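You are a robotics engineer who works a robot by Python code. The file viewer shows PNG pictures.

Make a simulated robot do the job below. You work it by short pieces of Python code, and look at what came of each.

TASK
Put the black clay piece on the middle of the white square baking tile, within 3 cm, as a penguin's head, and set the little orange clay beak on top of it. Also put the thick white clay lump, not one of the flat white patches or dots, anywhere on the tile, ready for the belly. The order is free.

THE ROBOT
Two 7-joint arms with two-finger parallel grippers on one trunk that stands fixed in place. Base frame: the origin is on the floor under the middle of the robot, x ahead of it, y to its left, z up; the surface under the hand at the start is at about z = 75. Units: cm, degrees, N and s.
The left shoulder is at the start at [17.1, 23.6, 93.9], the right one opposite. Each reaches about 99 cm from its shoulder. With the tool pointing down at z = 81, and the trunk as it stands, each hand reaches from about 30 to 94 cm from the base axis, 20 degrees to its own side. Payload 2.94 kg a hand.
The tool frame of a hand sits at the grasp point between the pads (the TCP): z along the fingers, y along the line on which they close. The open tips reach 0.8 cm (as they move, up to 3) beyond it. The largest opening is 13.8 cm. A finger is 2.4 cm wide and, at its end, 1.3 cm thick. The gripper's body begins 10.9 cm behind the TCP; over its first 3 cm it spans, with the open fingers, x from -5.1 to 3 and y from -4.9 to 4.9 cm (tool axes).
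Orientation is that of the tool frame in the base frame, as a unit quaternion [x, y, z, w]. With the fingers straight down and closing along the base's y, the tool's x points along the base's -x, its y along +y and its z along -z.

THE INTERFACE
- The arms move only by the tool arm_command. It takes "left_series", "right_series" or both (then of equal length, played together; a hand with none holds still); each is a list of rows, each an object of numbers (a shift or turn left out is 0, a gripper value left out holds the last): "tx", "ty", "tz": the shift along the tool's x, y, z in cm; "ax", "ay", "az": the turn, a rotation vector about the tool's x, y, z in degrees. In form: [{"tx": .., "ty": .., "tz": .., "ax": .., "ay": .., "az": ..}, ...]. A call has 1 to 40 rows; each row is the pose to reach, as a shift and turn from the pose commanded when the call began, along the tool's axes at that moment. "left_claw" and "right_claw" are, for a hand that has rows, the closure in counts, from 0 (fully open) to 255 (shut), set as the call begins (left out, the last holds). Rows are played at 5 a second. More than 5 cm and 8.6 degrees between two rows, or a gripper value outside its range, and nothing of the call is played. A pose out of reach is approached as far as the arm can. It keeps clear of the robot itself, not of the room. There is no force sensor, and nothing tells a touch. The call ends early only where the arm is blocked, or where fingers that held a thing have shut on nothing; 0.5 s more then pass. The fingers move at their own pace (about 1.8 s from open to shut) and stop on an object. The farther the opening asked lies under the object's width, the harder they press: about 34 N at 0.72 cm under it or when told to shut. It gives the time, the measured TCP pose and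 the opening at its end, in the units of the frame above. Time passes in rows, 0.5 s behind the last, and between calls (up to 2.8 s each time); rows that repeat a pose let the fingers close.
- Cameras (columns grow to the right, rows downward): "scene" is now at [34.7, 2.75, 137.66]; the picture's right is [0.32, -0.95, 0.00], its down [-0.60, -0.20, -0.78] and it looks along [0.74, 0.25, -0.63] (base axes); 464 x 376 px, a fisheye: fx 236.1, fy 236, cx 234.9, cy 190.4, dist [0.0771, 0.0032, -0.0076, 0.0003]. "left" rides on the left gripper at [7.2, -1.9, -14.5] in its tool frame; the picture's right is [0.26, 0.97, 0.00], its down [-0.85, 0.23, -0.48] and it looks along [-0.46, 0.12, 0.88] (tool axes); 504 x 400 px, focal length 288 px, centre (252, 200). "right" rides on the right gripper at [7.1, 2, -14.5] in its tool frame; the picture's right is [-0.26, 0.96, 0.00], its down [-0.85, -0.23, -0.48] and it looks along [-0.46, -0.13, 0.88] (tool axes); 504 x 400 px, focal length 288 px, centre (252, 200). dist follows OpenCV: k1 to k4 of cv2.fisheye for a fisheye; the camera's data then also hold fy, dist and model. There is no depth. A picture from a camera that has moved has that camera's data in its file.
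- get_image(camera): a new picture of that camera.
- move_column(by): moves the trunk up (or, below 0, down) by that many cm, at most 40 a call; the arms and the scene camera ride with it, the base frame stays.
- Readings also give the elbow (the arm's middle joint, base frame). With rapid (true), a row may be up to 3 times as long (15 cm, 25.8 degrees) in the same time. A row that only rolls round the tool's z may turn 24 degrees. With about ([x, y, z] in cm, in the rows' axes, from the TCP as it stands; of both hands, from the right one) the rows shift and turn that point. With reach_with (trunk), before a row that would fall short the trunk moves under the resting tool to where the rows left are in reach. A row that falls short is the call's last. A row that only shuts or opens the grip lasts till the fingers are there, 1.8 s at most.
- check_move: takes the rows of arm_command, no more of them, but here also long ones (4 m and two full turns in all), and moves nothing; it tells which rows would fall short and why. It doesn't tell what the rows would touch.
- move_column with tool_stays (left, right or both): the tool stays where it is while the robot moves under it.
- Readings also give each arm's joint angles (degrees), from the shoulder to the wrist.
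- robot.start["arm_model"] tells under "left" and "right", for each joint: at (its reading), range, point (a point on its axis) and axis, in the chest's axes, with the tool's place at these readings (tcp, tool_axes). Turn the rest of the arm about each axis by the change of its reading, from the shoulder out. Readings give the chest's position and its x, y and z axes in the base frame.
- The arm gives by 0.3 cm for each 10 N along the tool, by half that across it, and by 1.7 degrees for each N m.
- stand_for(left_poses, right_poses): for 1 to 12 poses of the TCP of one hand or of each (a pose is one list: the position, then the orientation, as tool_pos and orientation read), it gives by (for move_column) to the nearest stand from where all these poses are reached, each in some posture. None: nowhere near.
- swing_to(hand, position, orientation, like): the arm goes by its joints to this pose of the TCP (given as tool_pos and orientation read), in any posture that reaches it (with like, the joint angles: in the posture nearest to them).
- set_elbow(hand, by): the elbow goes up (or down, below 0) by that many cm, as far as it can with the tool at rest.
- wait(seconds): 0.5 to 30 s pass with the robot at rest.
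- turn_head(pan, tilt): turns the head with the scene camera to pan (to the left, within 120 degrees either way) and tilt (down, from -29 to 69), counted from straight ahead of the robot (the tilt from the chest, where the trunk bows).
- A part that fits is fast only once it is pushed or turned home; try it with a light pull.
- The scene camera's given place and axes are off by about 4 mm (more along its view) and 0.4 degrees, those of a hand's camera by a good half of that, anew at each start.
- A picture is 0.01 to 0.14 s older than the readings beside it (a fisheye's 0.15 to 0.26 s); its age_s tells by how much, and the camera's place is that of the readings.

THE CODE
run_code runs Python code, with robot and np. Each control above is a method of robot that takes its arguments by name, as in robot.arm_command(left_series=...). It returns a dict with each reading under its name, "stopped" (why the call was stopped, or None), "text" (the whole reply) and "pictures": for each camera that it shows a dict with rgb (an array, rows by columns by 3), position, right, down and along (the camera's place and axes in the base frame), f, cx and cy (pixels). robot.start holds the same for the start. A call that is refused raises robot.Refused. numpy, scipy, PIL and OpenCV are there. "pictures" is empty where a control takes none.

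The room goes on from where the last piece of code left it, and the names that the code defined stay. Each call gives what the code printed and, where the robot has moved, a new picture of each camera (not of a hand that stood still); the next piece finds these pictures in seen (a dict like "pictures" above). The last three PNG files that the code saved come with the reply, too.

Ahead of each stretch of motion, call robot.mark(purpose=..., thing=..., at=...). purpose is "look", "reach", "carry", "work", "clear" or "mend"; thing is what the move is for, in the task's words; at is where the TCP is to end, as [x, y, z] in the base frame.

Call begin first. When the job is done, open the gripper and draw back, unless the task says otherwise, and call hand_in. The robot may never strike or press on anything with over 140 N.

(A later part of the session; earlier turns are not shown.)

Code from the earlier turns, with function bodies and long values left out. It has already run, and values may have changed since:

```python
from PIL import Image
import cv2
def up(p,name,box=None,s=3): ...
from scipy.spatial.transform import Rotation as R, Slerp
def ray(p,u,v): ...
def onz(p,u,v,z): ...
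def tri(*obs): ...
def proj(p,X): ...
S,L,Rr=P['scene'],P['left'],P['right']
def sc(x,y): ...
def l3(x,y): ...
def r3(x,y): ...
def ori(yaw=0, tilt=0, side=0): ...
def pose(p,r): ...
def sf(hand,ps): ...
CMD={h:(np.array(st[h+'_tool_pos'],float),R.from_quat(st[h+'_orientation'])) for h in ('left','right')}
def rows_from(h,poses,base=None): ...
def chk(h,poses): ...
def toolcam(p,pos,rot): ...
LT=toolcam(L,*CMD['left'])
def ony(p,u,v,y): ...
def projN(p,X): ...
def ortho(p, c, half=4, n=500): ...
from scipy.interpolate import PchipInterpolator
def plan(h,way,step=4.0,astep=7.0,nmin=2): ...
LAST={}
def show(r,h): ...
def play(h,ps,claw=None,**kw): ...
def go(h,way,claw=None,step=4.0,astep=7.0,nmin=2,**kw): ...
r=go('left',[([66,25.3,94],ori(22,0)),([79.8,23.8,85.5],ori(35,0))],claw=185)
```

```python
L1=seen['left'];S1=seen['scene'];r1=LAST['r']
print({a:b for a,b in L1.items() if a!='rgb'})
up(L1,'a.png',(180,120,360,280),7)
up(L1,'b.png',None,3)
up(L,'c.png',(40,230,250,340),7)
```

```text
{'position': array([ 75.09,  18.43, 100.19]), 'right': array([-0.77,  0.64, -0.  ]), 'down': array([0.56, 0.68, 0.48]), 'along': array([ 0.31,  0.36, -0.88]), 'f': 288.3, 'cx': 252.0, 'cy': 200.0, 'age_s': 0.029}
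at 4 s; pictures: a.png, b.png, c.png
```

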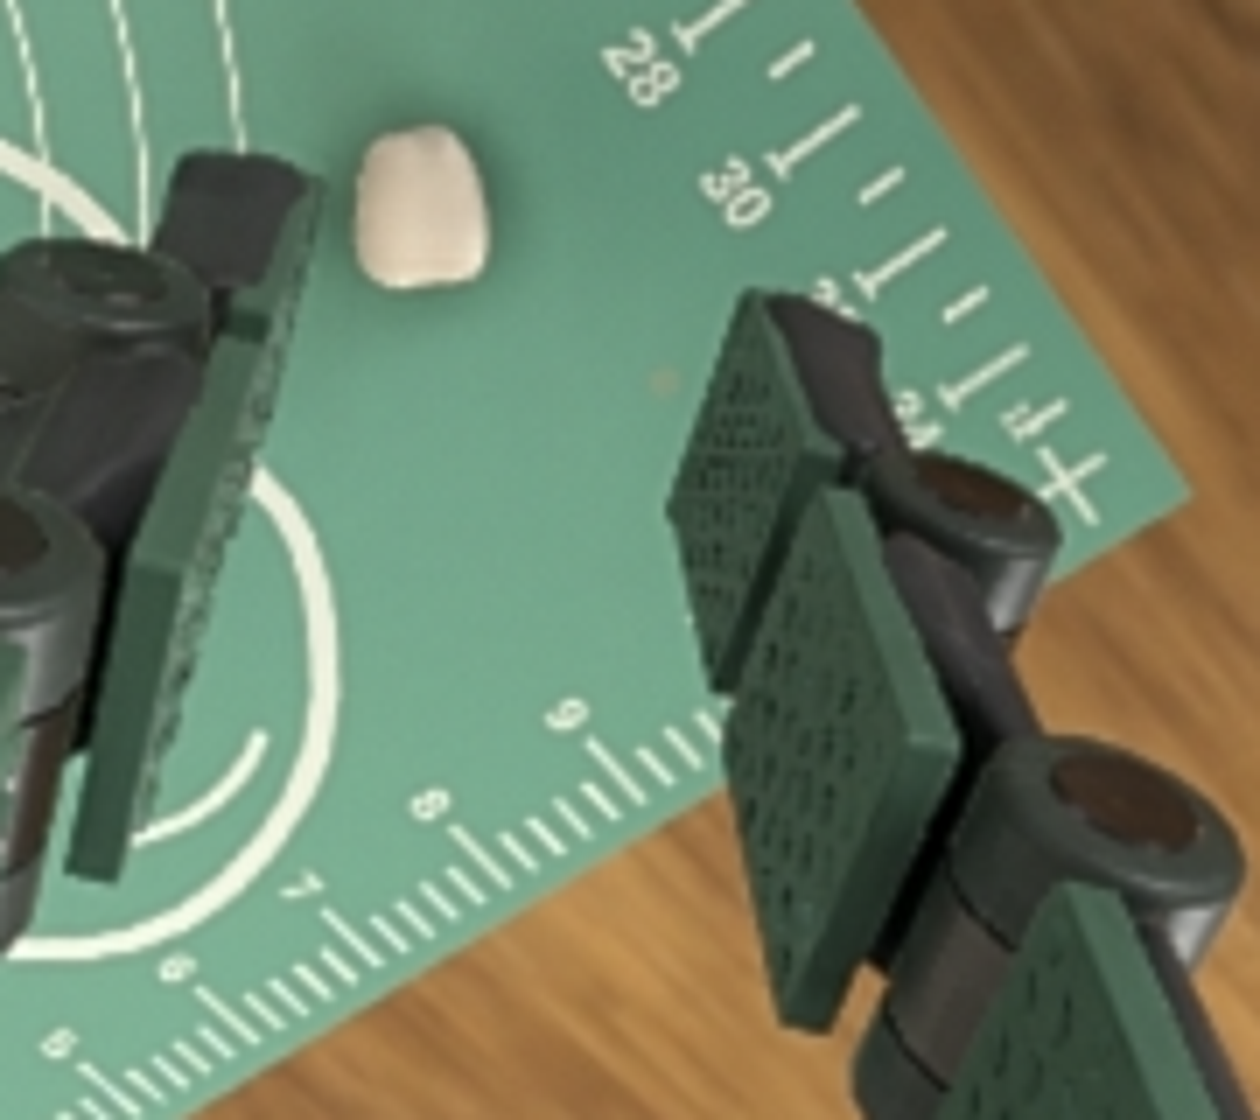

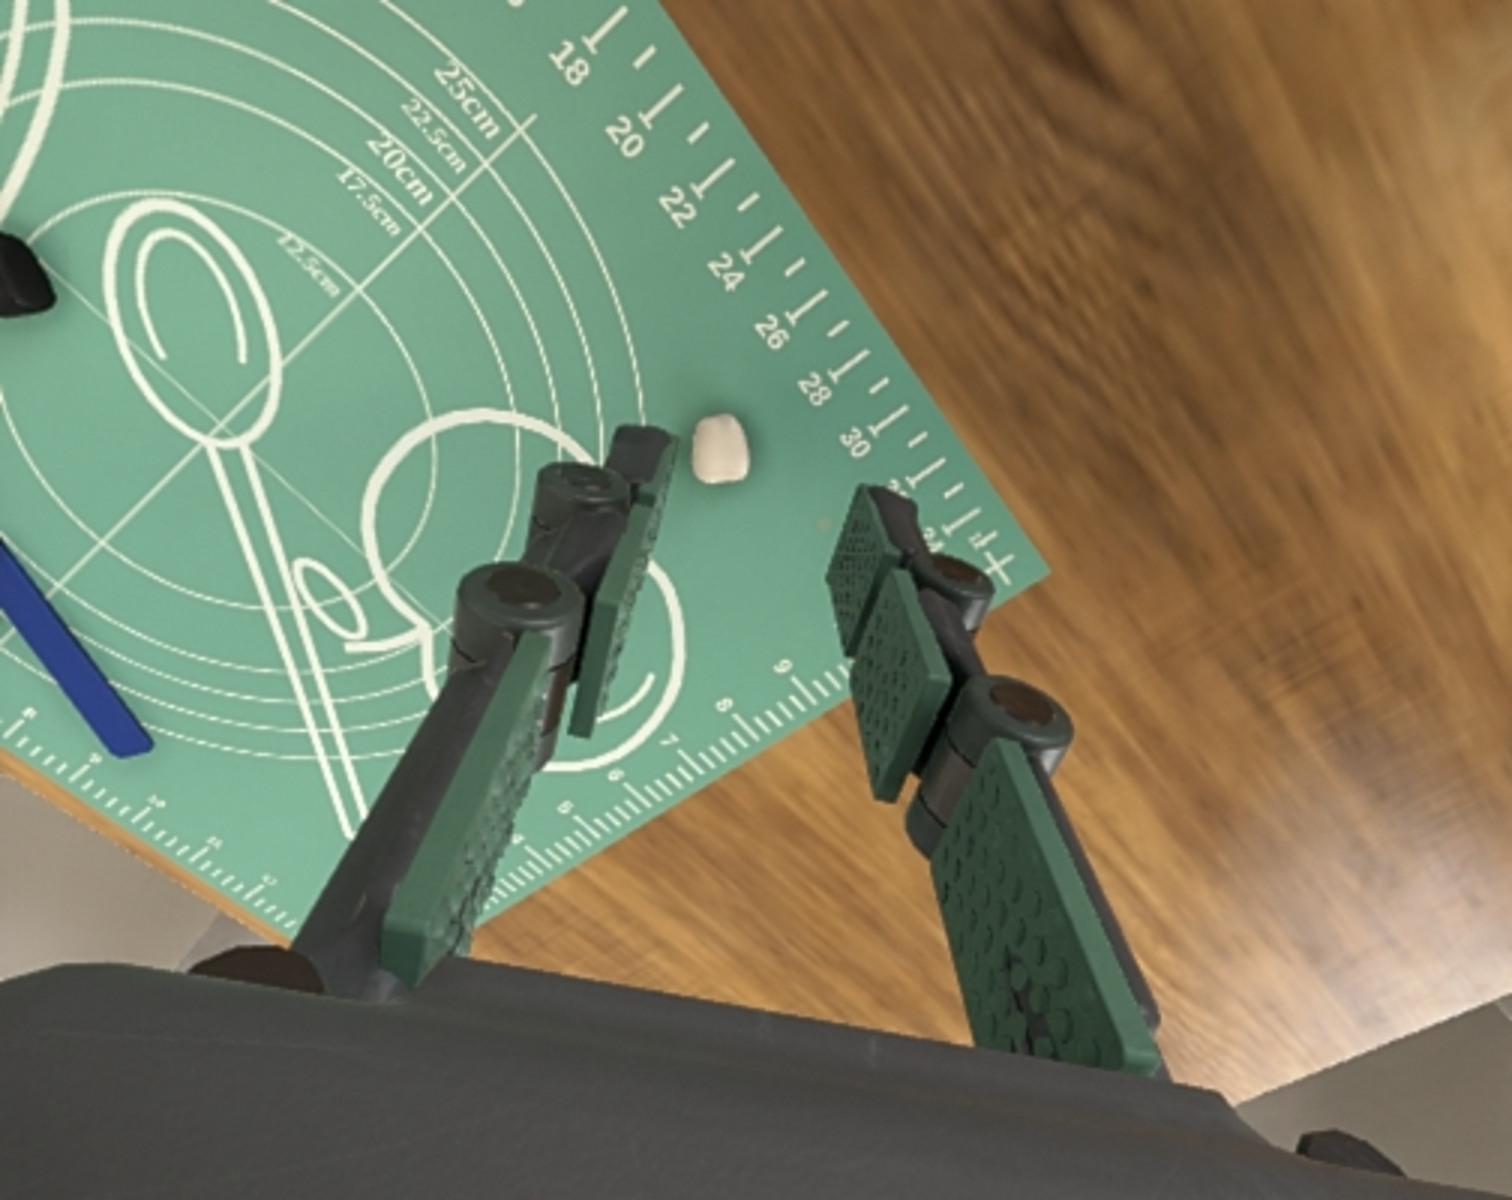

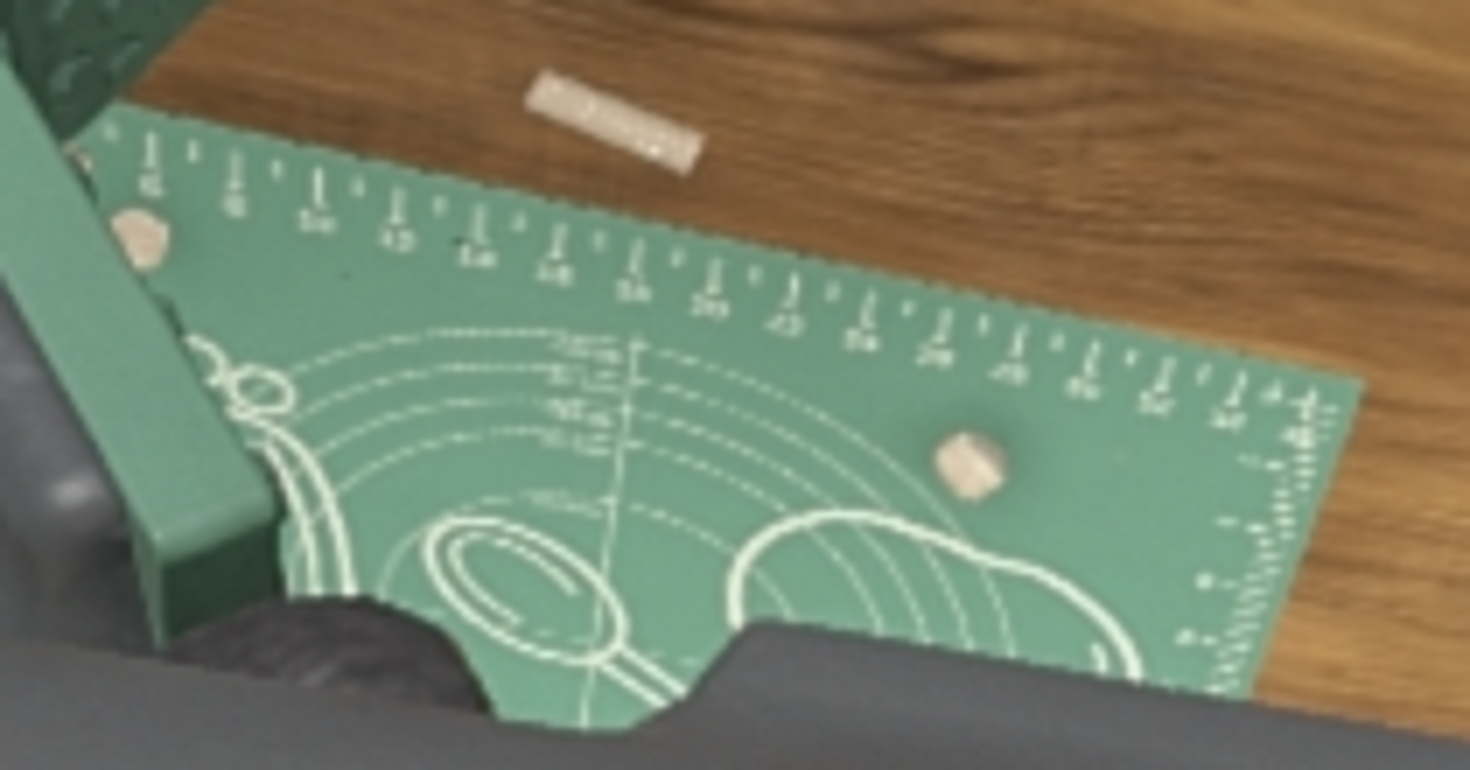

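```python
def meas(r,h): return np.array(r[h+'_tool_pos'],float),R.from_quat(r[h+'_orientation'])
def z7(x,y): return (L1,180+x/7-.5,120+y/7-.5)
def b3(x,y): return (L1,x/3-.5,y/3-.5)
def c7(x,y): return (L,40+x/7-.5,230+y/7-.5)
pairs=[(z7(1192,493),c7(1366,381)),(b3(520,130),c7(637,346)),(b3(487,164),c7(633,380)),(b3(454,197),c7(628,412)),(b3(421,229),c7(624,444)),(b3(359,289),c7(616,505)),(z7(665,381),c7(1120,457))]
for a,b in pairs: print(tri(a,b))
print('lump',tri(z7(422,210),c7(970,466)))
LT1=toolcam(L1,*meas(r1,'left'));print(LT1['position'])
for (x,y),s in [((328,180),-1),((742,292),1),((668,512),1),((712,690),1),((805,440),1)]:
    print(ony(LT1,*z7(x,y)[1:],s*1.89))
Image.fromarray(np.hstack([ortho(L1,[81.1,24,75.6]),ortho(L,[81.1,24,75.6]),ortho(L1,[92.6,8.4,75.8])])).save('a.png')
```

```text
(array([75.78, 34.06, 74.73]), [0.17, 0.17])
(array([79.84, 14.32, 74.53]), [0.02, 0.02])
(array([81.09, 14.32, 74.59]), [0.02, 0.02])
(array([82.37, 14.27, 74.58]), [0.03, 0.03])
(array([83.68, 14.23, 74.56]), [0.02, 0.02])
(array([86.27, 14.13, 74.52]), [0.0, 0.0])
(array([80.43, 28.  , 74.72]), [0.15, 0.15])
lump (array([81.28, 23.96, 75.23]), [0.12, 0.12])
[  7.06  -1.99 -14.64]
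[ 14.82  -1.89 -37.92]
[1.12 1.89 3.08]
[-1.21  1.89  2.99]
[-0.9   1.89 -0.77]
[ 1.39  1.89 -0.74]
at 4 s; pictures: a.png
```

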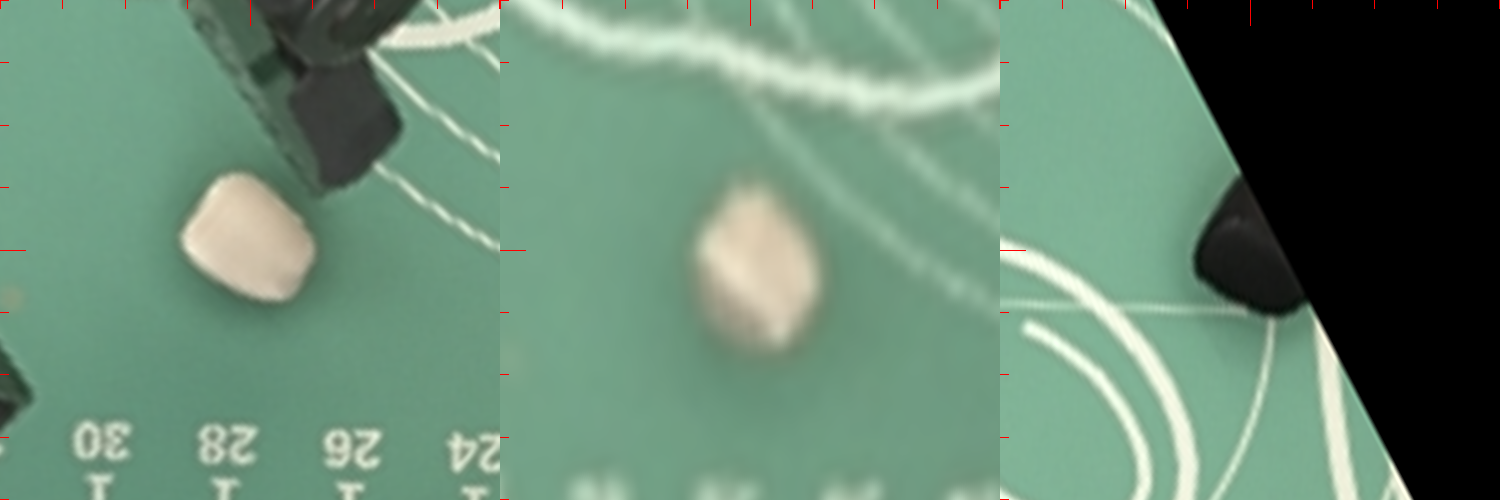

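```python
from scipy.optimize import least_squares
def nomcam(h):
    s=1 if h=='left' else -1
    a=np.radians(15.1)*s;t=np.radians(28.4)
    right=np.array([np.sin(a),np.cos(a),0]);fw=np.array([-np.cos(a),np.sin(a),0])
    along=fw*np.sin(t)+np.array([0,0,np.cos(t)]);down=np.cross(along,right)
    return dict(position=np.array([7.2,-1.9,-14.5]) if s>0 else np.array([7.1,2.0,-14.5]),right=right,down=down,along=along,f=288.3,cx=252.,cy=200.)
print(nomcam('left'));print({k:np.round(LT[k],4).tolist() for k in('right','down','along')},{k:np.round(LT1[k],4).tolist() for k in('right','down','along')})
def corr(p,x):
    q=dict(p);M=np.stack([p['right'],p['down'],p['along']],1)
    q['position']=p['position']+M@x[:3];M2=M@R.from_rotvec(np.radians(x[3:6])).as_matrix()
    q['right'],q['down'],q['along']=M2.T;q['cx']=p['cx']-.5;q['cy']=p['cy']-.5
    return q
NL=nomcam('left')
fo=[(l3(395,400)[1:],1,-1,0),(l3(388,522)[1:],-1,-1,0),(l3(305,457)[1:],1,-1,1),(l3(302,597)[1:],-1,-1,1),(l3(1115,587)[1:],1,1,0),(l3(1060,681)[1:],-1,1,0),(l3(1200,680)[1:],1,1,1),(l3(1130,784)[1:],-1,1,1)]
fh=[(z7(328,180)[1:],1,-1,0),(z7(742,292)[1:],1,1,0),(z7(668,512)[1:],-1,1,0),(z7(712,690)[1:],-1,1,1),(z7(805,440)[1:],1,1,1)]
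def res(x):
    c=corr(NL,x);e=[]
    z0,z1,ln,hw=x[6:10]
    for uv,sx,sy,b in fo: e+=list((proj(c,[sx*hw,sy*6.91,z0-b*ln])-uv)/1.0)
    for uv,sx,sy,b in fh: e+=list((proj(c,[sx*hw,sy*1.89,z1-b*ln])-uv)/1.0)
    A,B=corr(L1,x),corr(L,x)
    for a,b in pairs: e+=list((onz(A,*a[1:],x[10])-onz(B,*b[1:],x[10]))[:2]/0.25)
    return e+list(x[:3]/0.2)+list(x[3:6]/0.2)+[(z0-.8)/.07,(z1-2.9)/.2,(hw-1.2)/.05]
s=least_squares(res,[0]*6+[.8,2.9,3.6,1.2,74.7]);print(s.x,np.array(s.fun));print(np.sqrt(np.diag(np.linalg.inv(s.jac.T@s.jac))))
XL=s.x[:6]
print('lump',tri((corr(L1,XL),)+z7(422,210)[1:],(corr(L,XL),)+c7(970,466)[1:]))
```

```text
{'position': array([  7.2,  -1.9, -14.5]), 'right': array([0.26, 0.97, 0.  ]), 'down': array([-0.85,  0.23, -0.48]), 'along': array([-0.46,  0.12,  0.88]), 'f': 288.3, 'cx': 252.0, 'cy': 200.0}
{'right': [0.2639, 0.9645, -0.0002], 'down': [-0.8473, 0.2317, -0.4779], 'along': [-0.4609, 0.1264, 0.8784]} {'right': [0.2614, 0.9653, -0.0005], 'down': [-0.8482, 0.2295, -0.4774], 'along': [-0.4607, 0.1252, 0.8787]}
[-0.16  0.22  0.52  0.01  0.2  -0.19  0.77  2.81  3.3   1.16 74.45] [-0.31 -0.69 -1.01 -1.79  0.92  1.49  0.53  1.4   0.9  -0.88  2.19 -0.23
 -2.11 -0.37 -0.93  0.92  1.08 -0.49  1.06 -0.92  0.39 -0.43 -1.51  0.93
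 -1.08  0.45  0.24  1.23  0.26 -0.01  0.02 -0.01  0.04  0.06  0.08 -0.04
  0.15 -0.21  0.21  1.05 -0.78  1.09  2.58  0.03  1.01 -0.97 -0.46 -0.43
 -0.86]
[0.04 0.06 0.07 0.16 0.13 0.11 0.06 0.09 0.06 0.02 0.23]
lump (array([81.58, 24.29, 75.07]), [0.09, 0.09])
at 4 s; pictures: none, as the robot has not moved
```

```python
r=go('left',[([81.4,24.1,79.6],ori(50,0))],step=2.5,astep=6)
r2=r
```

```text
t 5.2 stopped None | pos [81.35, 24.22, 79.59] cmd [81.4 24.1 79.6] angerr 0.05 w 3.78 q [125.3, 56.4, -103.7, 53.0, -63.2, 88.4, -110.9] elbow [49.76, 39.12, 105.04] chest [13.08, 0.08, 91.04]
at 5 s; pictures: scene, left
```

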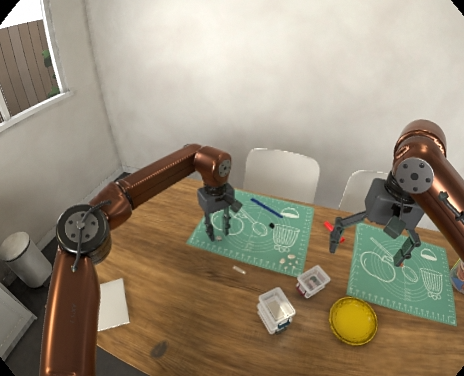

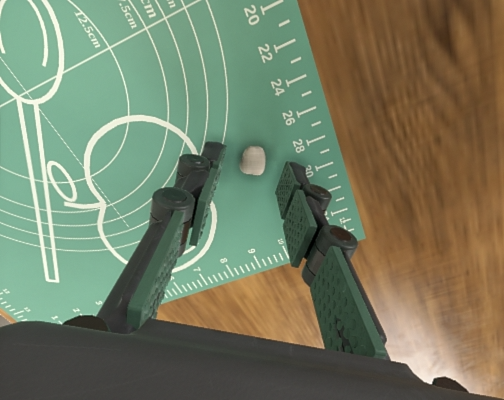

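```python
L2=seen['left'];S2=seen['scene']
def fingermask(h='left'):
    m=np.full((400,504),255,np.uint8)
    cv2.fillPoly(m,[np.array([[200,135],[232,138],[205,255],[160,330],[85,330],[145,190],[172,150]]),np.array([[282,155],[312,160],[365,230],[395,365],[315,350],[270,200]]),np.array([[0,308],[160,308],[504,370],[504,400],[0,400]])],0)
    return m if h=='left' else m[:,::-1].copy()
def matches(A,B,c,half=14,n=700,mA=None,mB=None):
    a=cv2.cvtColor(ortho(A,c,half,n),cv2.COLOR_RGB2GRAY);b=cv2.cvtColor(ortho(B,c,half,n),cv2.COLOR_RGB2GRAY)
    def om(Pp,m):
        q=dict(Pp);m=np.full(Pp['rgb'].shape[:2],255,np.uint8) if m is None else m
        q['rgb']=np.dstack([m]*3);return cv2.erode(((ortho(q,c,half,n)[...,1])>250).astype(np.uint8),np.ones((35,35),np.uint8))
    m=om(A,mA)*om(B,mB)
    pts=cv2.goodFeaturesToTrack(a,120,0.08,15,mask=m,blockSize=11)
    q,ok,er=cv2.calcOpticalFlowPyrLK(a,b,pts,None,winSize=(31,31),maxLevel=2)
    pts=pts[ok[:,0]>0,0];q=q[ok[:,0]>0,0]
    H,inl=cv2.findHomography(pts,q,cv2.RANSAC,1.2);inl=inl[:,0]>0
    def w(p): return np.stack([c[0]+half-p[:,1]*2*half/(n-1),c[1]+half-p[:,0]*2*half/(n-1),np.full(len(p),c[2])],-1).astype(float)
    return projN(A,w(pts[inl])),projN(B,w(q[inl]))
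FM=fingermask()
for x in (np.zeros(6),XL):
    A,B=corr(L1,x),corr(L2,x)
    ua,ub=matches(A,B,[86,22,74.5],mA=FM,mB=FM)
    T=np.array([tri((A,*a),(B,*b))[0] for a,b in zip(ua,ub)])
    print(len(T),np.median(T[:,2]),T[:,2].std())
print(L2['position'],toolcam(L2,*meas(r2,'left'))['position'])
Image.fromarray(np.hstack([ortho(corr(p,XL),[81.4,24.2,75.3]) for p in (L,L1,L2)])).save('a.png')
up(L2,'b.png',(180,120,360,280),7)
```

```text
57 75.55164048397143 4.743660702111359
54 75.77490173565938 6.346327442516575
[78.22 17.61 94.01] [  7.08  -1.84 -14.42]
at 5 s; pictures: a.png, b.png
```

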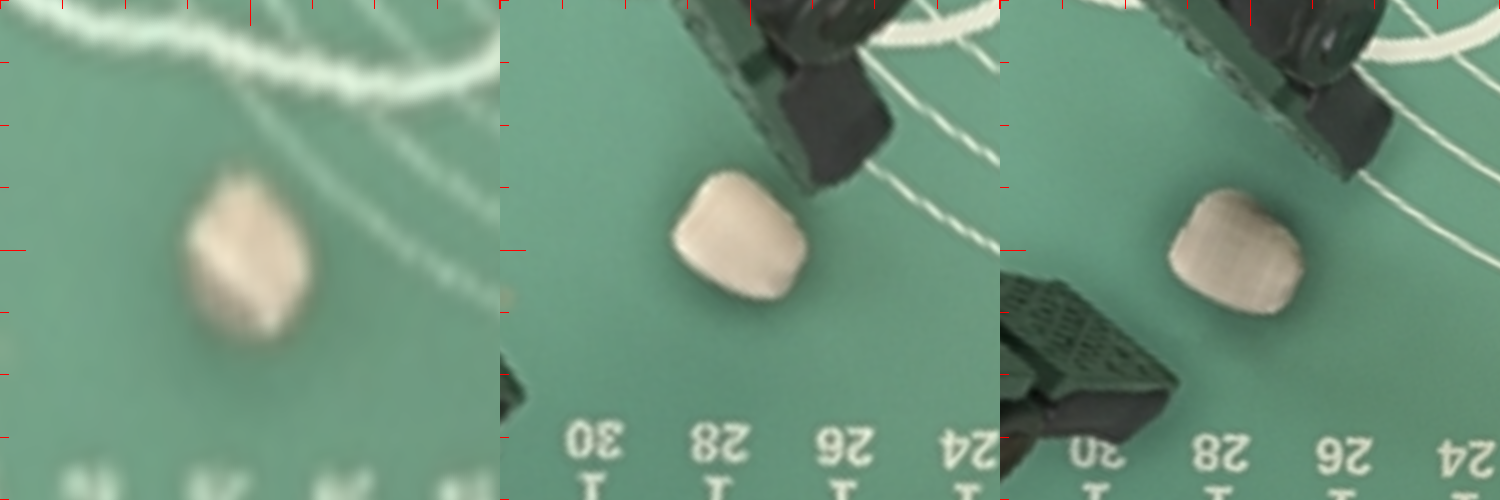

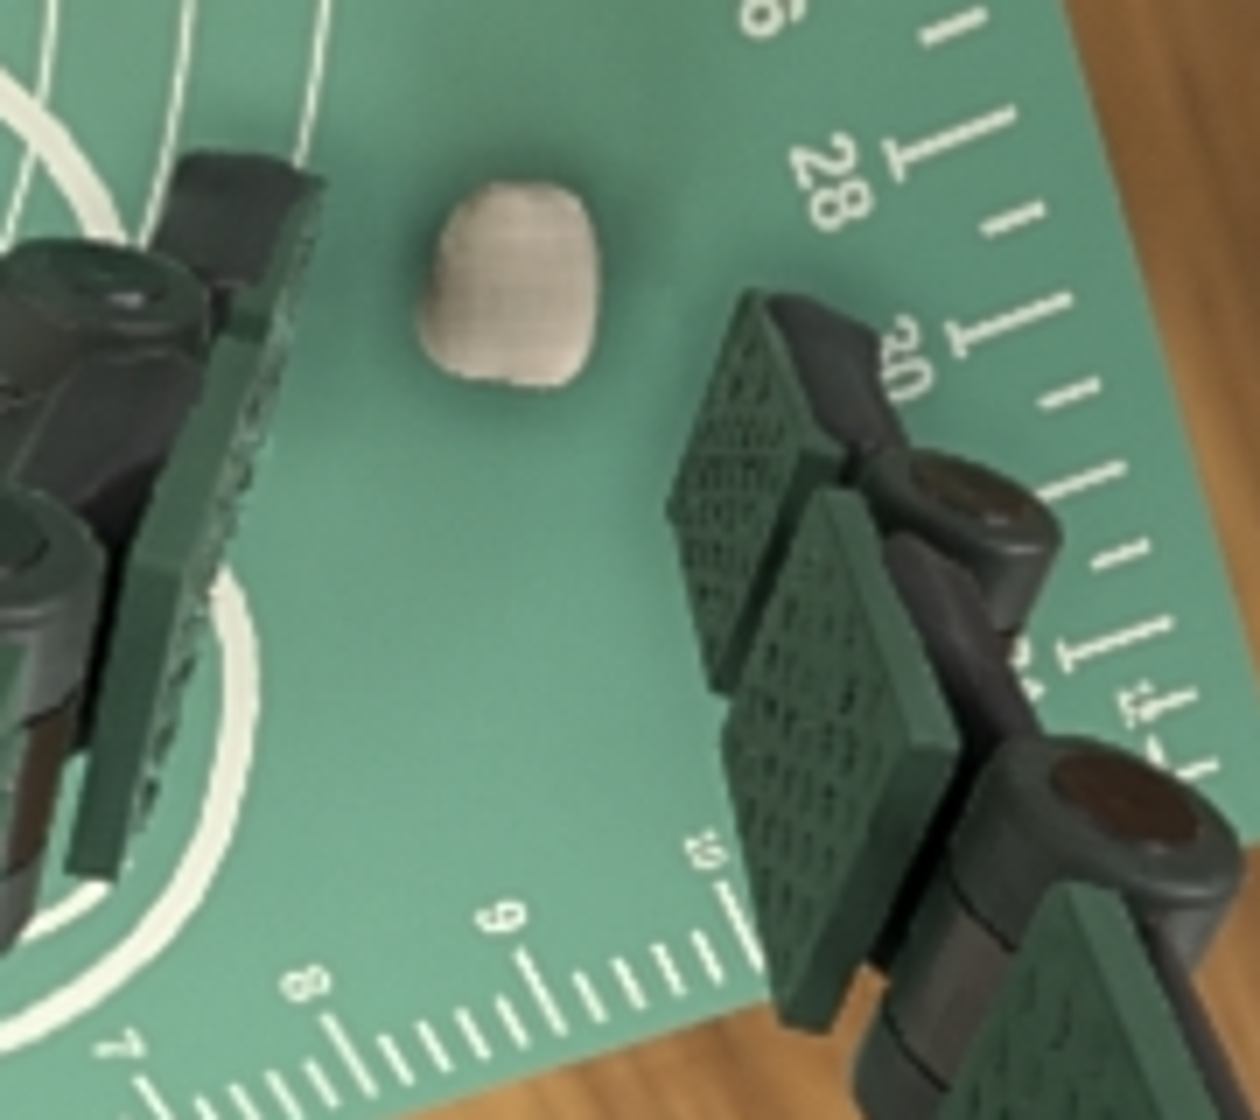

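```python
ML0=np.zeros((400,504),np.uint8);cv2.fillPoly(ML0,[np.array([[60,225],[135,180],[290,200],[340,260],[340,345],[145,316],[110,330],[105,315],[85,312]])],255)
MR0=np.zeros((400,504),np.uint8);cv2.fillPoly(MR0,[np.array([[0,150],[130,150],[270,150],[280,180],[365,180],[445,260],[420,300],[110,330],[160,230],[135,195],[20,285],[0,250]])],255)
VW={'L':(L,'left',ML0),'L1':(L1,'left',FM),'L2':(L2,'left',FM),'S':(S,'scene',None),'R':(Rr,'right',MR0)}
PM=[]
def addpair(a,b,c,half=14,n=500):
    ua,ub=matches(VW[a][0],VW[b][0],c,half,n,VW[a][2],VW[b][2]);k=np.linspace(0,len(ua)-1,min(len(ua),40)).astype(int)
    PM.append((a,b,ua[k],ub[k]));print(a,b,len(ua))
addpair('L1','L2',[86,22,74.5],14,700);addpair('L1','L',[82,20,74.5],16,400);addpair('L2','L',[82,20,74.5],16,400)
addpair('L1','S',[88,20,74.5],16,350);addpair('L2','S',[88,20,74.5],16,350);addpair('L','S',[80,18,74.5],20,400);addpair('R','S',[90,-18,74.5],26,500)
def camxy(p,uv):
    uv=np.array(uv,float)
    if p.get('model')=='fisheye':
        K=np.array([[p['f'],0,p['cx']],[0,p['fy'],p['cy']],[0,0,1]])
        return cv2.fisheye.undistortPoints(uv.reshape(-1,1,2),K,np.array(p['dist'],float))[:,0]
    return (uv-[p['cx'],p['cy']])/p['f']
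def onzN(p,uv,z):
    xy=camxy(p,uv);d=p['along']+xy[:,:1]*p['right']+xy[:,1:]*p['down'];return p['position']+d*((z-p['position'][2])/d[:,2])[:,None]
def bundle(fing=True):
    names=list(VW)
    def cams(x):
        mo={'left':x[0:6],'scene':x[6:12],'right':x[12:18]}
        return {n:corr(VW[n][0],mo[VW[n][1]]+x[24+6*i:30+6*i]) for i,n in enumerate(names)}
    def res(x):
        C=cams(x);e=[];z0,z1,ln,hw,dy,z=x[18:24]
        c=corr(NL,x[:6])
        if fing:
            for uv,sx,sy,b in fo: e+=list((proj(c,[sx*hw,sy*(6.91+dy),z0-b*ln])-uv)/1.5)
            for uv,sx,sy,b in fh: e+=list((proj(c,[sx*hw,sy*(1.89+dy),z1-b*ln])-uv)/1.5)
        for a,b,ua,ub in PM: e+=list(((projN(C[b],onzN(C[a],ua,z))-ub)/0.6).ravel())
        sg=np.array([.2,.2,.35,.22,.22,.22])
        e+=list(x[:6]/sg)+list(x[6:12]/sg/1.8)+list(x[12:18]/sg)+list((x[24:].reshape(-1,6)/[.08,.08,.08,.1,.1,.1]).ravel())
        return np.array(e+[(z0-.8)/.07,(z1-2.9)/.2,(hw-1.2)/.05,dy/.08,(ln-3.5)/.5])
    s=least_squares(res,np.r_[np.zeros(18),.8,2.9,3.5,1.2,0,74.6,np.zeros(6*len(names))],loss='soft_l1',f_scale=2)
    sd=np.sqrt(np.diag(np.linalg.inv(s.jac.T@s.jac)))
    print(s.x[:24].reshape(4,6),'sd z',sd[23],'rms',np.sqrt(np.mean(s.fun**2)))
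    return s.x,cams(s.x)
x,C=bundle(False);x,C=bundle(True);print(x[24:].reshape(-1,6))
print('lump',tri((C['L1'],)+z7(422,210)[1:],(C['L'],)+c7(970,466)[1:],(C['L2'],)+z7(513,287)[1:]))
print('tip',[ (C['L2']['position']+ (np.stack([C['L2'][k] for k in('right','down','along')],1)@np.stack([corr(NL,x[:6])[k] for k in('right','down','along')],0))@(np.array([0,0,x[19]])-corr(NL,x[:6])['position']))])
```

```text
L1 L2 60
L1 L 8
L2 L 4
L1 S 6
L2 S 5
L S 16
R S 13
[[-0.01  0.   -0.15 -0.2   0.21  0.06]
 [ 0.   -0.12 -0.19  0.1  -0.15 -0.19]
 [-0.08 -0.1   0.12  0.08 -0.04 -0.04]
 [ 0.8   2.9   3.5   1.2  -0.   75.  ]] sd z 0.296802034807181 rms 9.06562333111968
[[-0.18  0.16  0.31 -0.15  0.32 -0.08]
 [-0.03 -0.17  0.05  0.08 -0.18 -0.21]
 [-0.   -0.05  0.29  0.05  0.05 -0.05]
 [ 0.79  2.91  3.34  1.18  0.09 74.7 ]] sd z 0.20652434497009048 rms 8.61896240277819
[[ 0.05  0.01  0.01 -0.07  0.07  0.01]
 [ 0.07 -0.08  0.03  0.04  0.09 -0.04]
 [-0.11  0.02 -0.09 -0.   -0.08  0.04]
 [-0.   -0.01  0.    0.01 -0.01 -0.01]
 [-0.   -0.01  0.01  0.01  0.01 -0.01]]
lump (array([81.39, 24.32, 75.39]), [0.03, 0.06, 0.05])
tip [array([81.49, 24.33, 76.71])]
at 5 s; pictures: none, as the robot has not moved
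```

```python
def prune(C,z,th=2.5):
    global PM
    N=[]
    for a,b,ua,ub in PM:
        e=np.linalg.norm(projN(C[b],onzN(C[a],ua,z))-ub,axis=1);k=e<th;print(a,b,k.sum(),len(k),np.round(np.median(e),2))
        if k.sum(): N.append((a,b,ua[k],ub[k]))
    PM=N
prune(C,x[23])
PM.append(('L1','L',np.array([a[1:] for a,b in pairs]),np.array([b[1:] for a,b in pairs])))
x,C=bundle(True)
print('lump',tri((C['L1'],)+z7(422,210)[1:],(C['L'],)+c7(970,466)[1:],(C['L2'],)+z7(513,287)[1:]))
Image.fromarray(np.hstack([ortho(C[p],[84,20,x[23]],14) for p in ('L','L1','S')])).save('a.png')
```

```text
L1 L2 40 40 0.11
L1 L 8 8 0.66
L2 L 0 4 44.81
L1 S 6 6 0.22
L2 S 5 5 0.27
L S 16 16 0.19
R S 13 13 0.18
[[-0.14  0.18  0.32 -0.08  0.17 -0.09]
 [ 0.01 -0.16  0.05  0.09 -0.2  -0.2 ]
 [ 0.   -0.07  0.23  0.06  0.05 -0.05]
 [ 0.79  2.9   3.34  1.17  0.08 74.92]] sd z 0.18585342893144233 rms 0.42805778012614915
lump (array([81.35, 24.24, 75.5 ]), [0.02, 0.01, 0.02])
at 5 s; pictures: a.png
```

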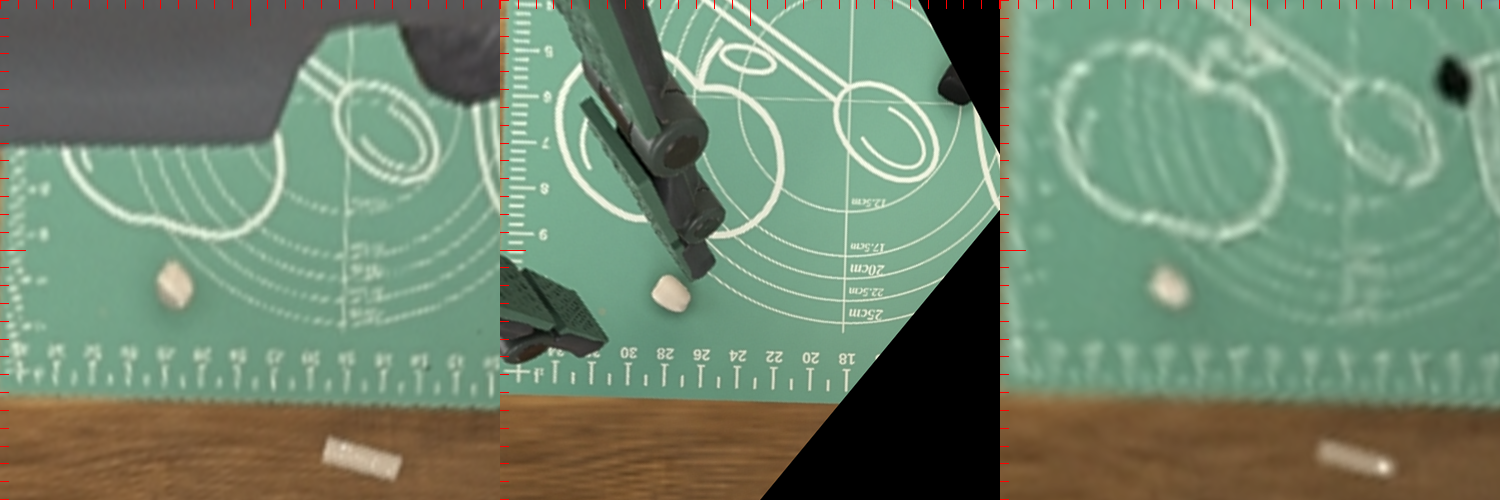

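```python
XL=x[:6].copy();XS=x[6:12].copy();XR=x[12:18].copy()
def cnt(w): return int(round(255*(1-w/13.8)))
def grip(h,w): return play(h,[CMD[h]],cnt(w))
r=go('left',[([81.3,24.1,78.25],ori(50,0))],step=1.5)
L3=robot.get_image(camera='left')['pictures']['left']
r=grip('left',1.15)
```

```text
t 6.2 stopped None | pos [81.22, 24.39, 78.35] cmd [81.3  24.1  78.25] angerr 0.2 w 3.83 q [124.3, 56.7, -103.6, 54.2, -63.5, 87.1, -110.3] elbow [49.87, 39.56, 104.63] chest [13.08, 0.08, 91.04]
t 6.9 stopped None | pos [81.26, 24.4, 78.38] cmd [81.3  24.1  78.25] angerr 0.2 w 1.25 q [124.3, 56.6, -103.6, 54.0, -63.5, 87.2, -110.5] elbow [49.85, 39.45, 104.21] chest [13.08, 0.08, 91.04]
at 7 s; pictures: scene, left
```

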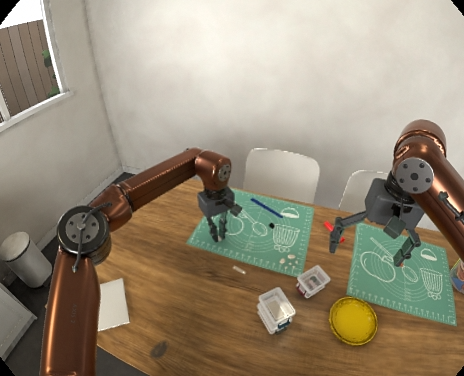

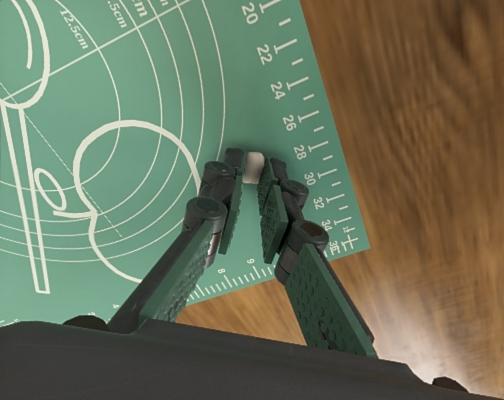

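```python
L4=seen['left'];S4=seen['scene']
def crop(p,box,s): 
    im=Image.fromarray(p['rgb']).crop(box);return np.array(im.resize((im.width*s,im.height*s),Image.BICUBIC))
Image.fromarray(np.hstack([crop(p,(210,130,300,210),8) for p in (L3,L4)])).save('a.png')
def s10(x,y): return (C['S'],60+x/10-.5,260+y/10-.5)
for a,b in [((900,405),(698,626)),((1213,248),(204,757)),((1284,524),None),((1284,524),(187,305))]:
    if b: print(tri((C['L'],)+l3(*a)[1:],s10(*b)))
TC=np.array([onz(C['L'],*l3(*c)[1:],75.6) for c in [(900,405),(1213,248),(1284,524),(1007,643)]]);print(TC,TC.mean(0))
up(L,'b.png',(290,70,440,220),7)
```

```text
(array([45.09, 36.31, 74.97]), [0.06, 0.06])
(array([34.85, 46.85, 75.69]), [0.1, 0.1])
(array([45.93, 58.07, 74.37]), [0.14, 0.14])
[[44.89 36.14 75.6 ]
 [34.76 46.91 75.6 ]
 [45.51 57.02 75.6 ]
 [55.77 46.28 75.6 ]] [45.23 46.59 75.6 ]
at 7 s; pictures: a.png, b.png
```

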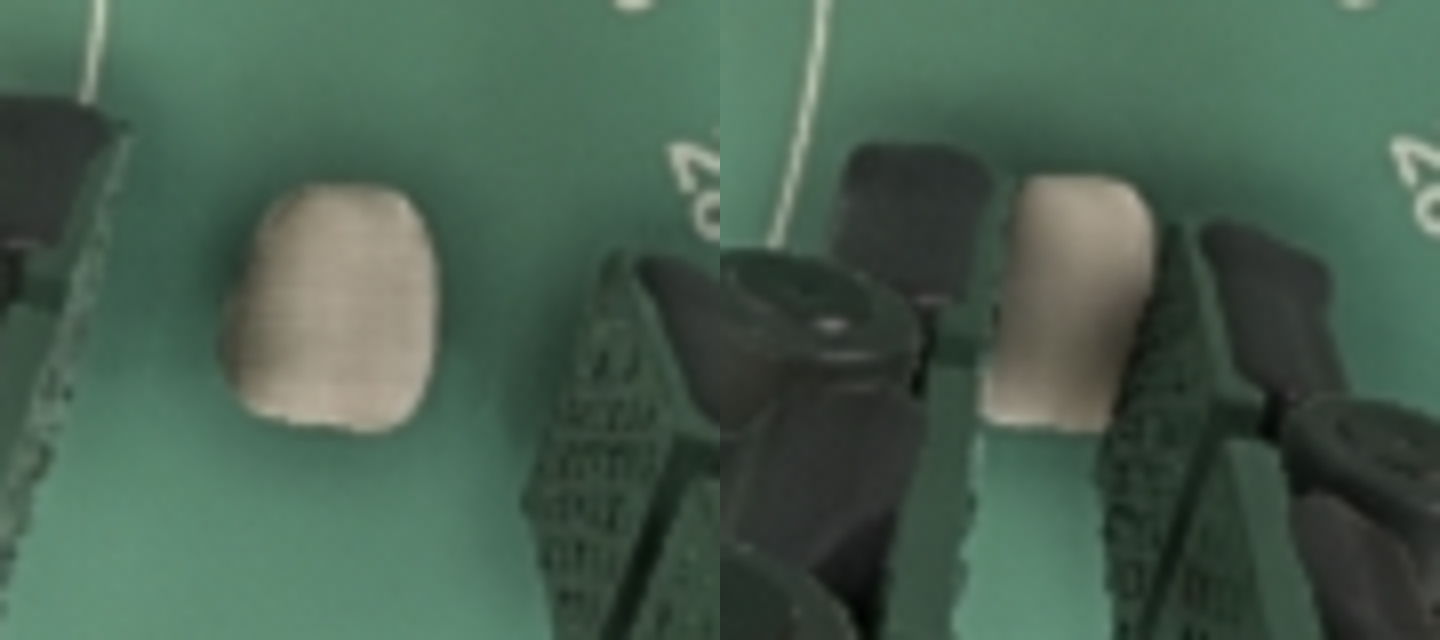

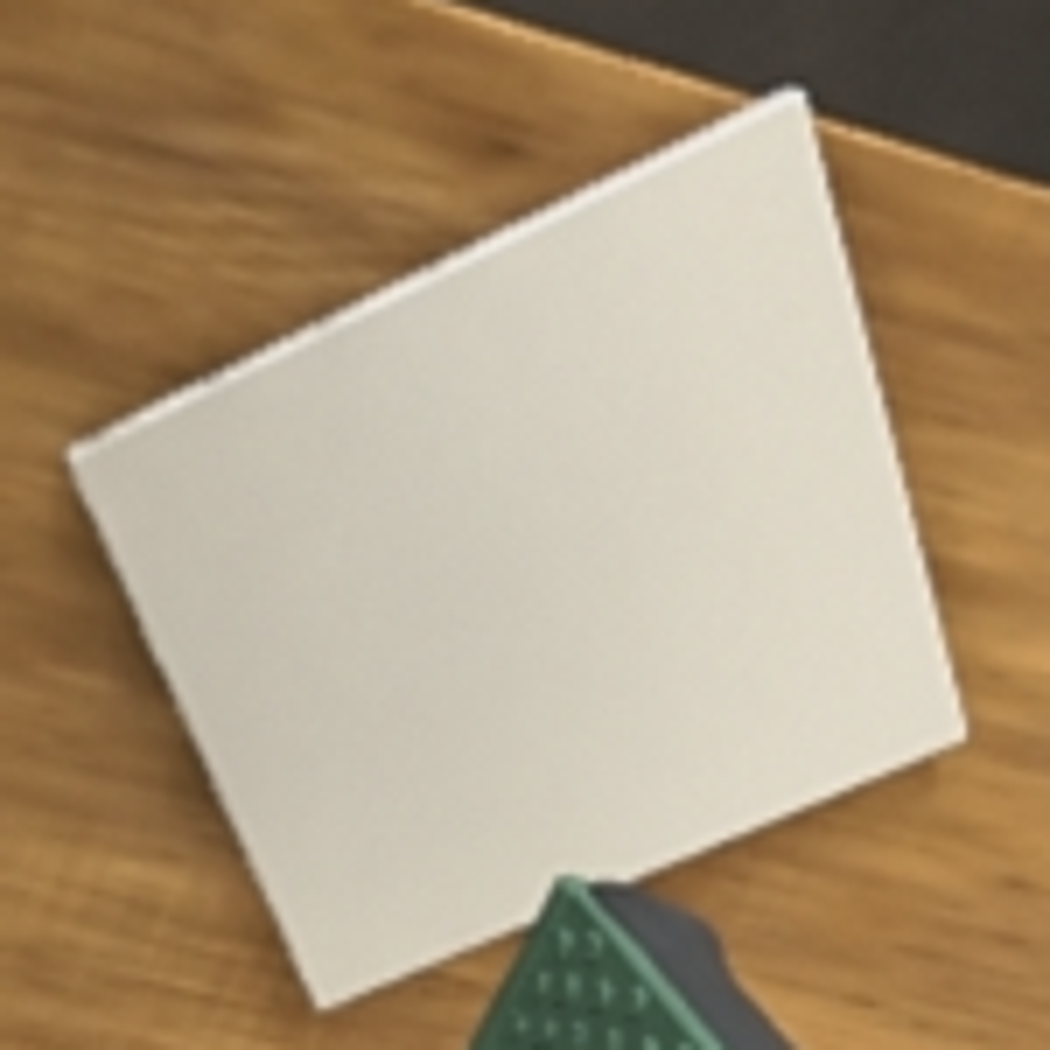

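```python
way=[([81.0,24.3,82.5],ori(50,0)),([68,34,86],ori(46,0)),([52,45.6,83.5],ori(42,0)),([50.6,46.5,80.6],ori(42,0))]
c=chk('left',way);print(c)
if c.startswith('every'):
    robot.mark(purpose='carry',thing='thick white clay lump',at=[50.6,46.5,79])
    r=go('left',way,step=3.6);r5=r
```

```text
every row is in reach
t 10.5 stopped None | pos [50.53, 46.51, 80.74] cmd [50.6 46.5 80.6] angerr 0.15 w 1.19 q [132.3, 116.9, -101.5, 108.8, -74.6, 96.1, -120.0] elbow [18.84, 60.45, 101.73] chest [13.08, 0.09, 91.05]
at 11 s; pictures: scene, left
```

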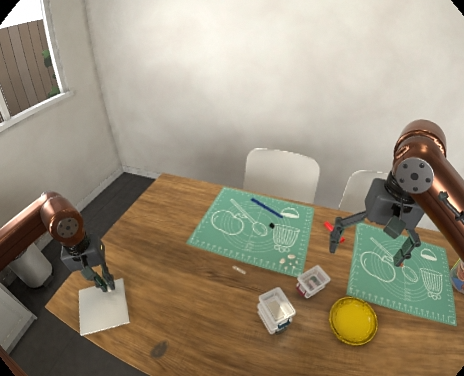

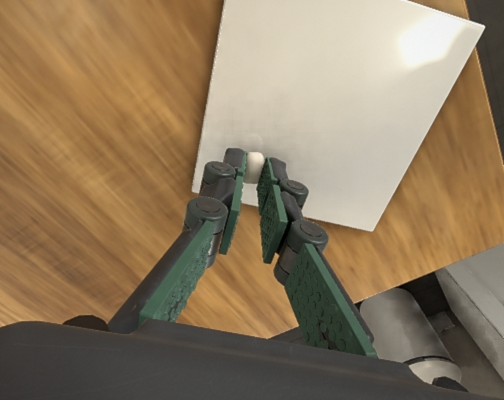

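```python
L5=seen['left'];S5=seen['scene']
Image.fromarray(np.hstack([crop(L5,b,12) for b in [(172,170,212,210),(353,210,393,250),(462,6,502,46)]])).save('a.png')
Image.fromarray(np.hstack([crop(p,(210,120,300,210),8) for p in (L4,L5)])).save('b.png')
up(S5,'c.png',(60,260,160,350),10)
```

```text
at 11 s; pictures: a.png, b.png, c.png
```

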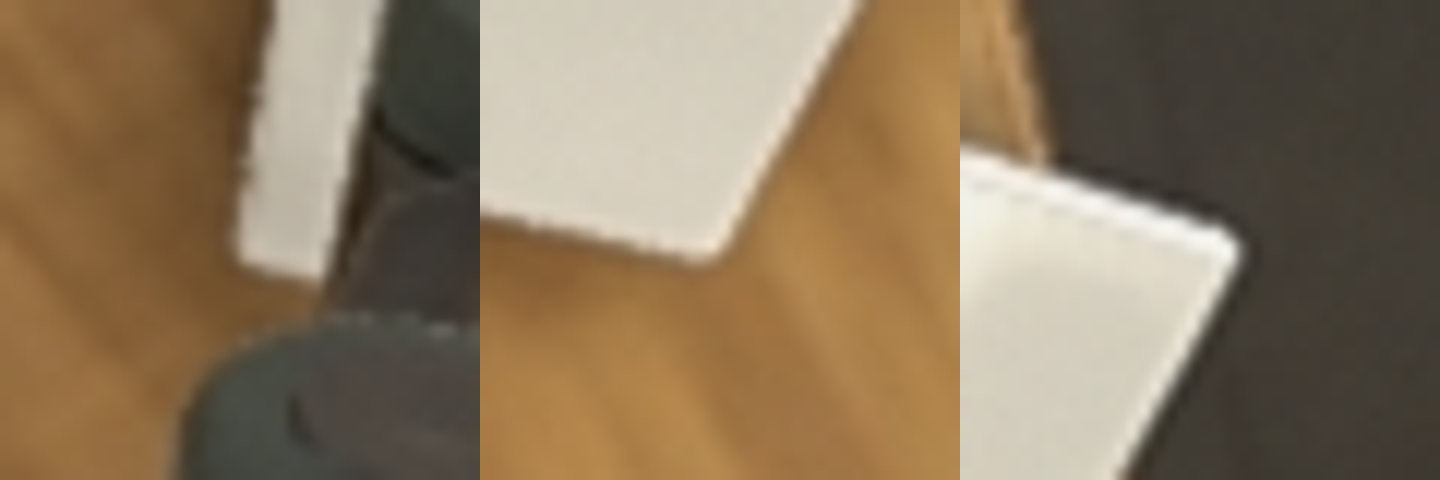

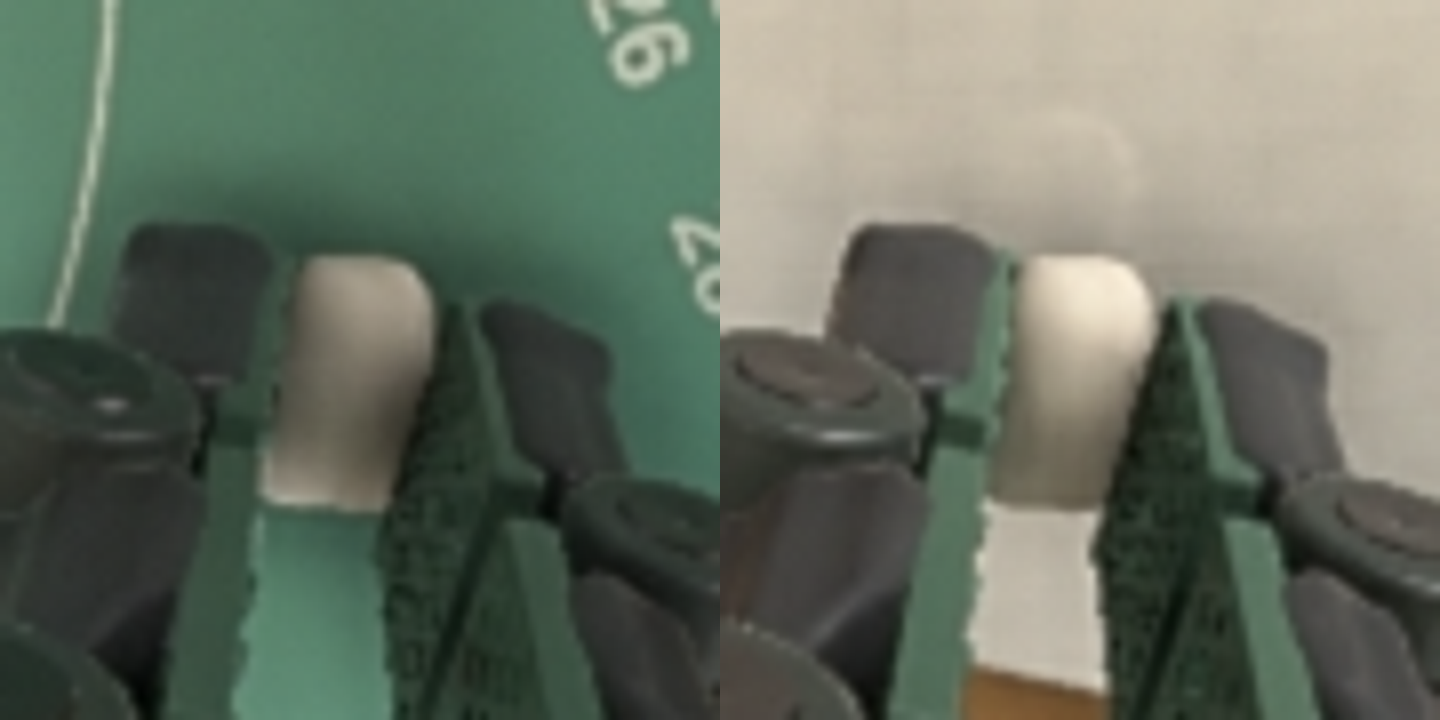

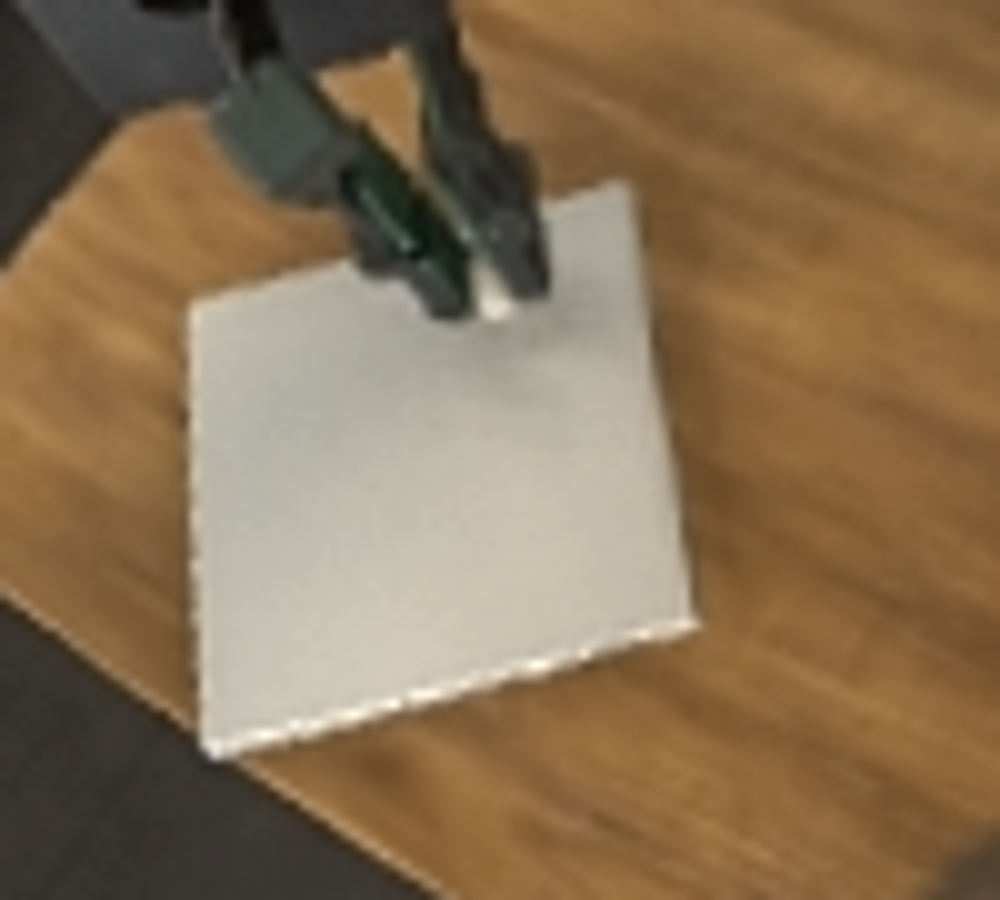

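```python
c5=corr(L5,XL);cs=corr(S5,XS)
def l7(x,y): return (C['L'],290+x/7-.5,70+y/7-.5)
print(tri((c5,172+235/12-.5,170+262/12-.5),l7(320,1014),s10(630,179)))
print(tri((c5,353+(715-480)/12-.5,210+266/12-.5),l7(969,738),s10(187,303)))
print(tri((c5,462+(1245-960)/12-.5,6+245/12-.5),l7(804,92),s10(204,757)))
print(tri((c5,172+235/12-.5,170+262/12-.5),l7(320,1014)))
print(tri((c5,353+(715-480)/12-.5,210+266/12-.5),l7(969,738)))
print(tri((c5,462+(1245-960)/12-.5,6+245/12-.5),l7(804,92)))
cl=corr(NL,XL)
for g in (1.2,1.5,1.8,2.1,2.4): print(g,proj(cl,[0.9,0,3+2*g])-proj(cl,[0.9,0,3]))
print(proj(cl,[0.9,0,3]))
```

```text
(array([56.37, 46.78, 74.7 ]), [0.02, 0.05, 0.05])
(array([45.81, 57.46, 75.3 ]), [0.09, 0.13, 0.14])
(array([34.85, 47.2 , 75.26]), [0.08, 0.07, 0.11])
(array([56.31, 46.75, 74.75]), [0.02, 0.02])
(array([45.75, 57.62, 75.13]), [0.09, 0.09])
(array([34.77, 47.27, 75.17]), [0.04, 0.04])
1.2 [ -0.52 -11.73]
1.5 [ -0.63 -14.29]
1.8 [ -0.74 -16.72]
2.1 [ -0.85 -19.04]
2.4 [ -0.94 -21.25]
[255.91 155.98]
at 11 s; pictures: none, as the robot has not moved
```

```python
r=go('left',[([50.6,46.5,78.8],ori(42,0))],step=1.2);r6=r
L6=robot.get_image(camera='left')['pictures']['left']
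Image.fromarray(np.hstack([crop(p,(210,120,300,210),8) for p in (L5,L6)])).save('b.png')
print(L5['position'],L6['position'],L4['position'],L3['position'])
```

```text
t 11.6 stopped None | pos [50.39, 46.6, 78.9] cmd [50.6 46.5 78.8] angerr 0.15 w 1.19 q [136.4, 117.4, -107.7, 109.6, -76.1, 94.2, -120.0] elbow [18.75, 60.26, 101.08] chest [13.08, 0.09, 91.03]
[46.49 40.45 95.16] [46.34 40.36 93.54] [78.35 17.59 92.99] [78.3  17.58 92.95]
at 12 s; pictures: scene, left, b.png
```

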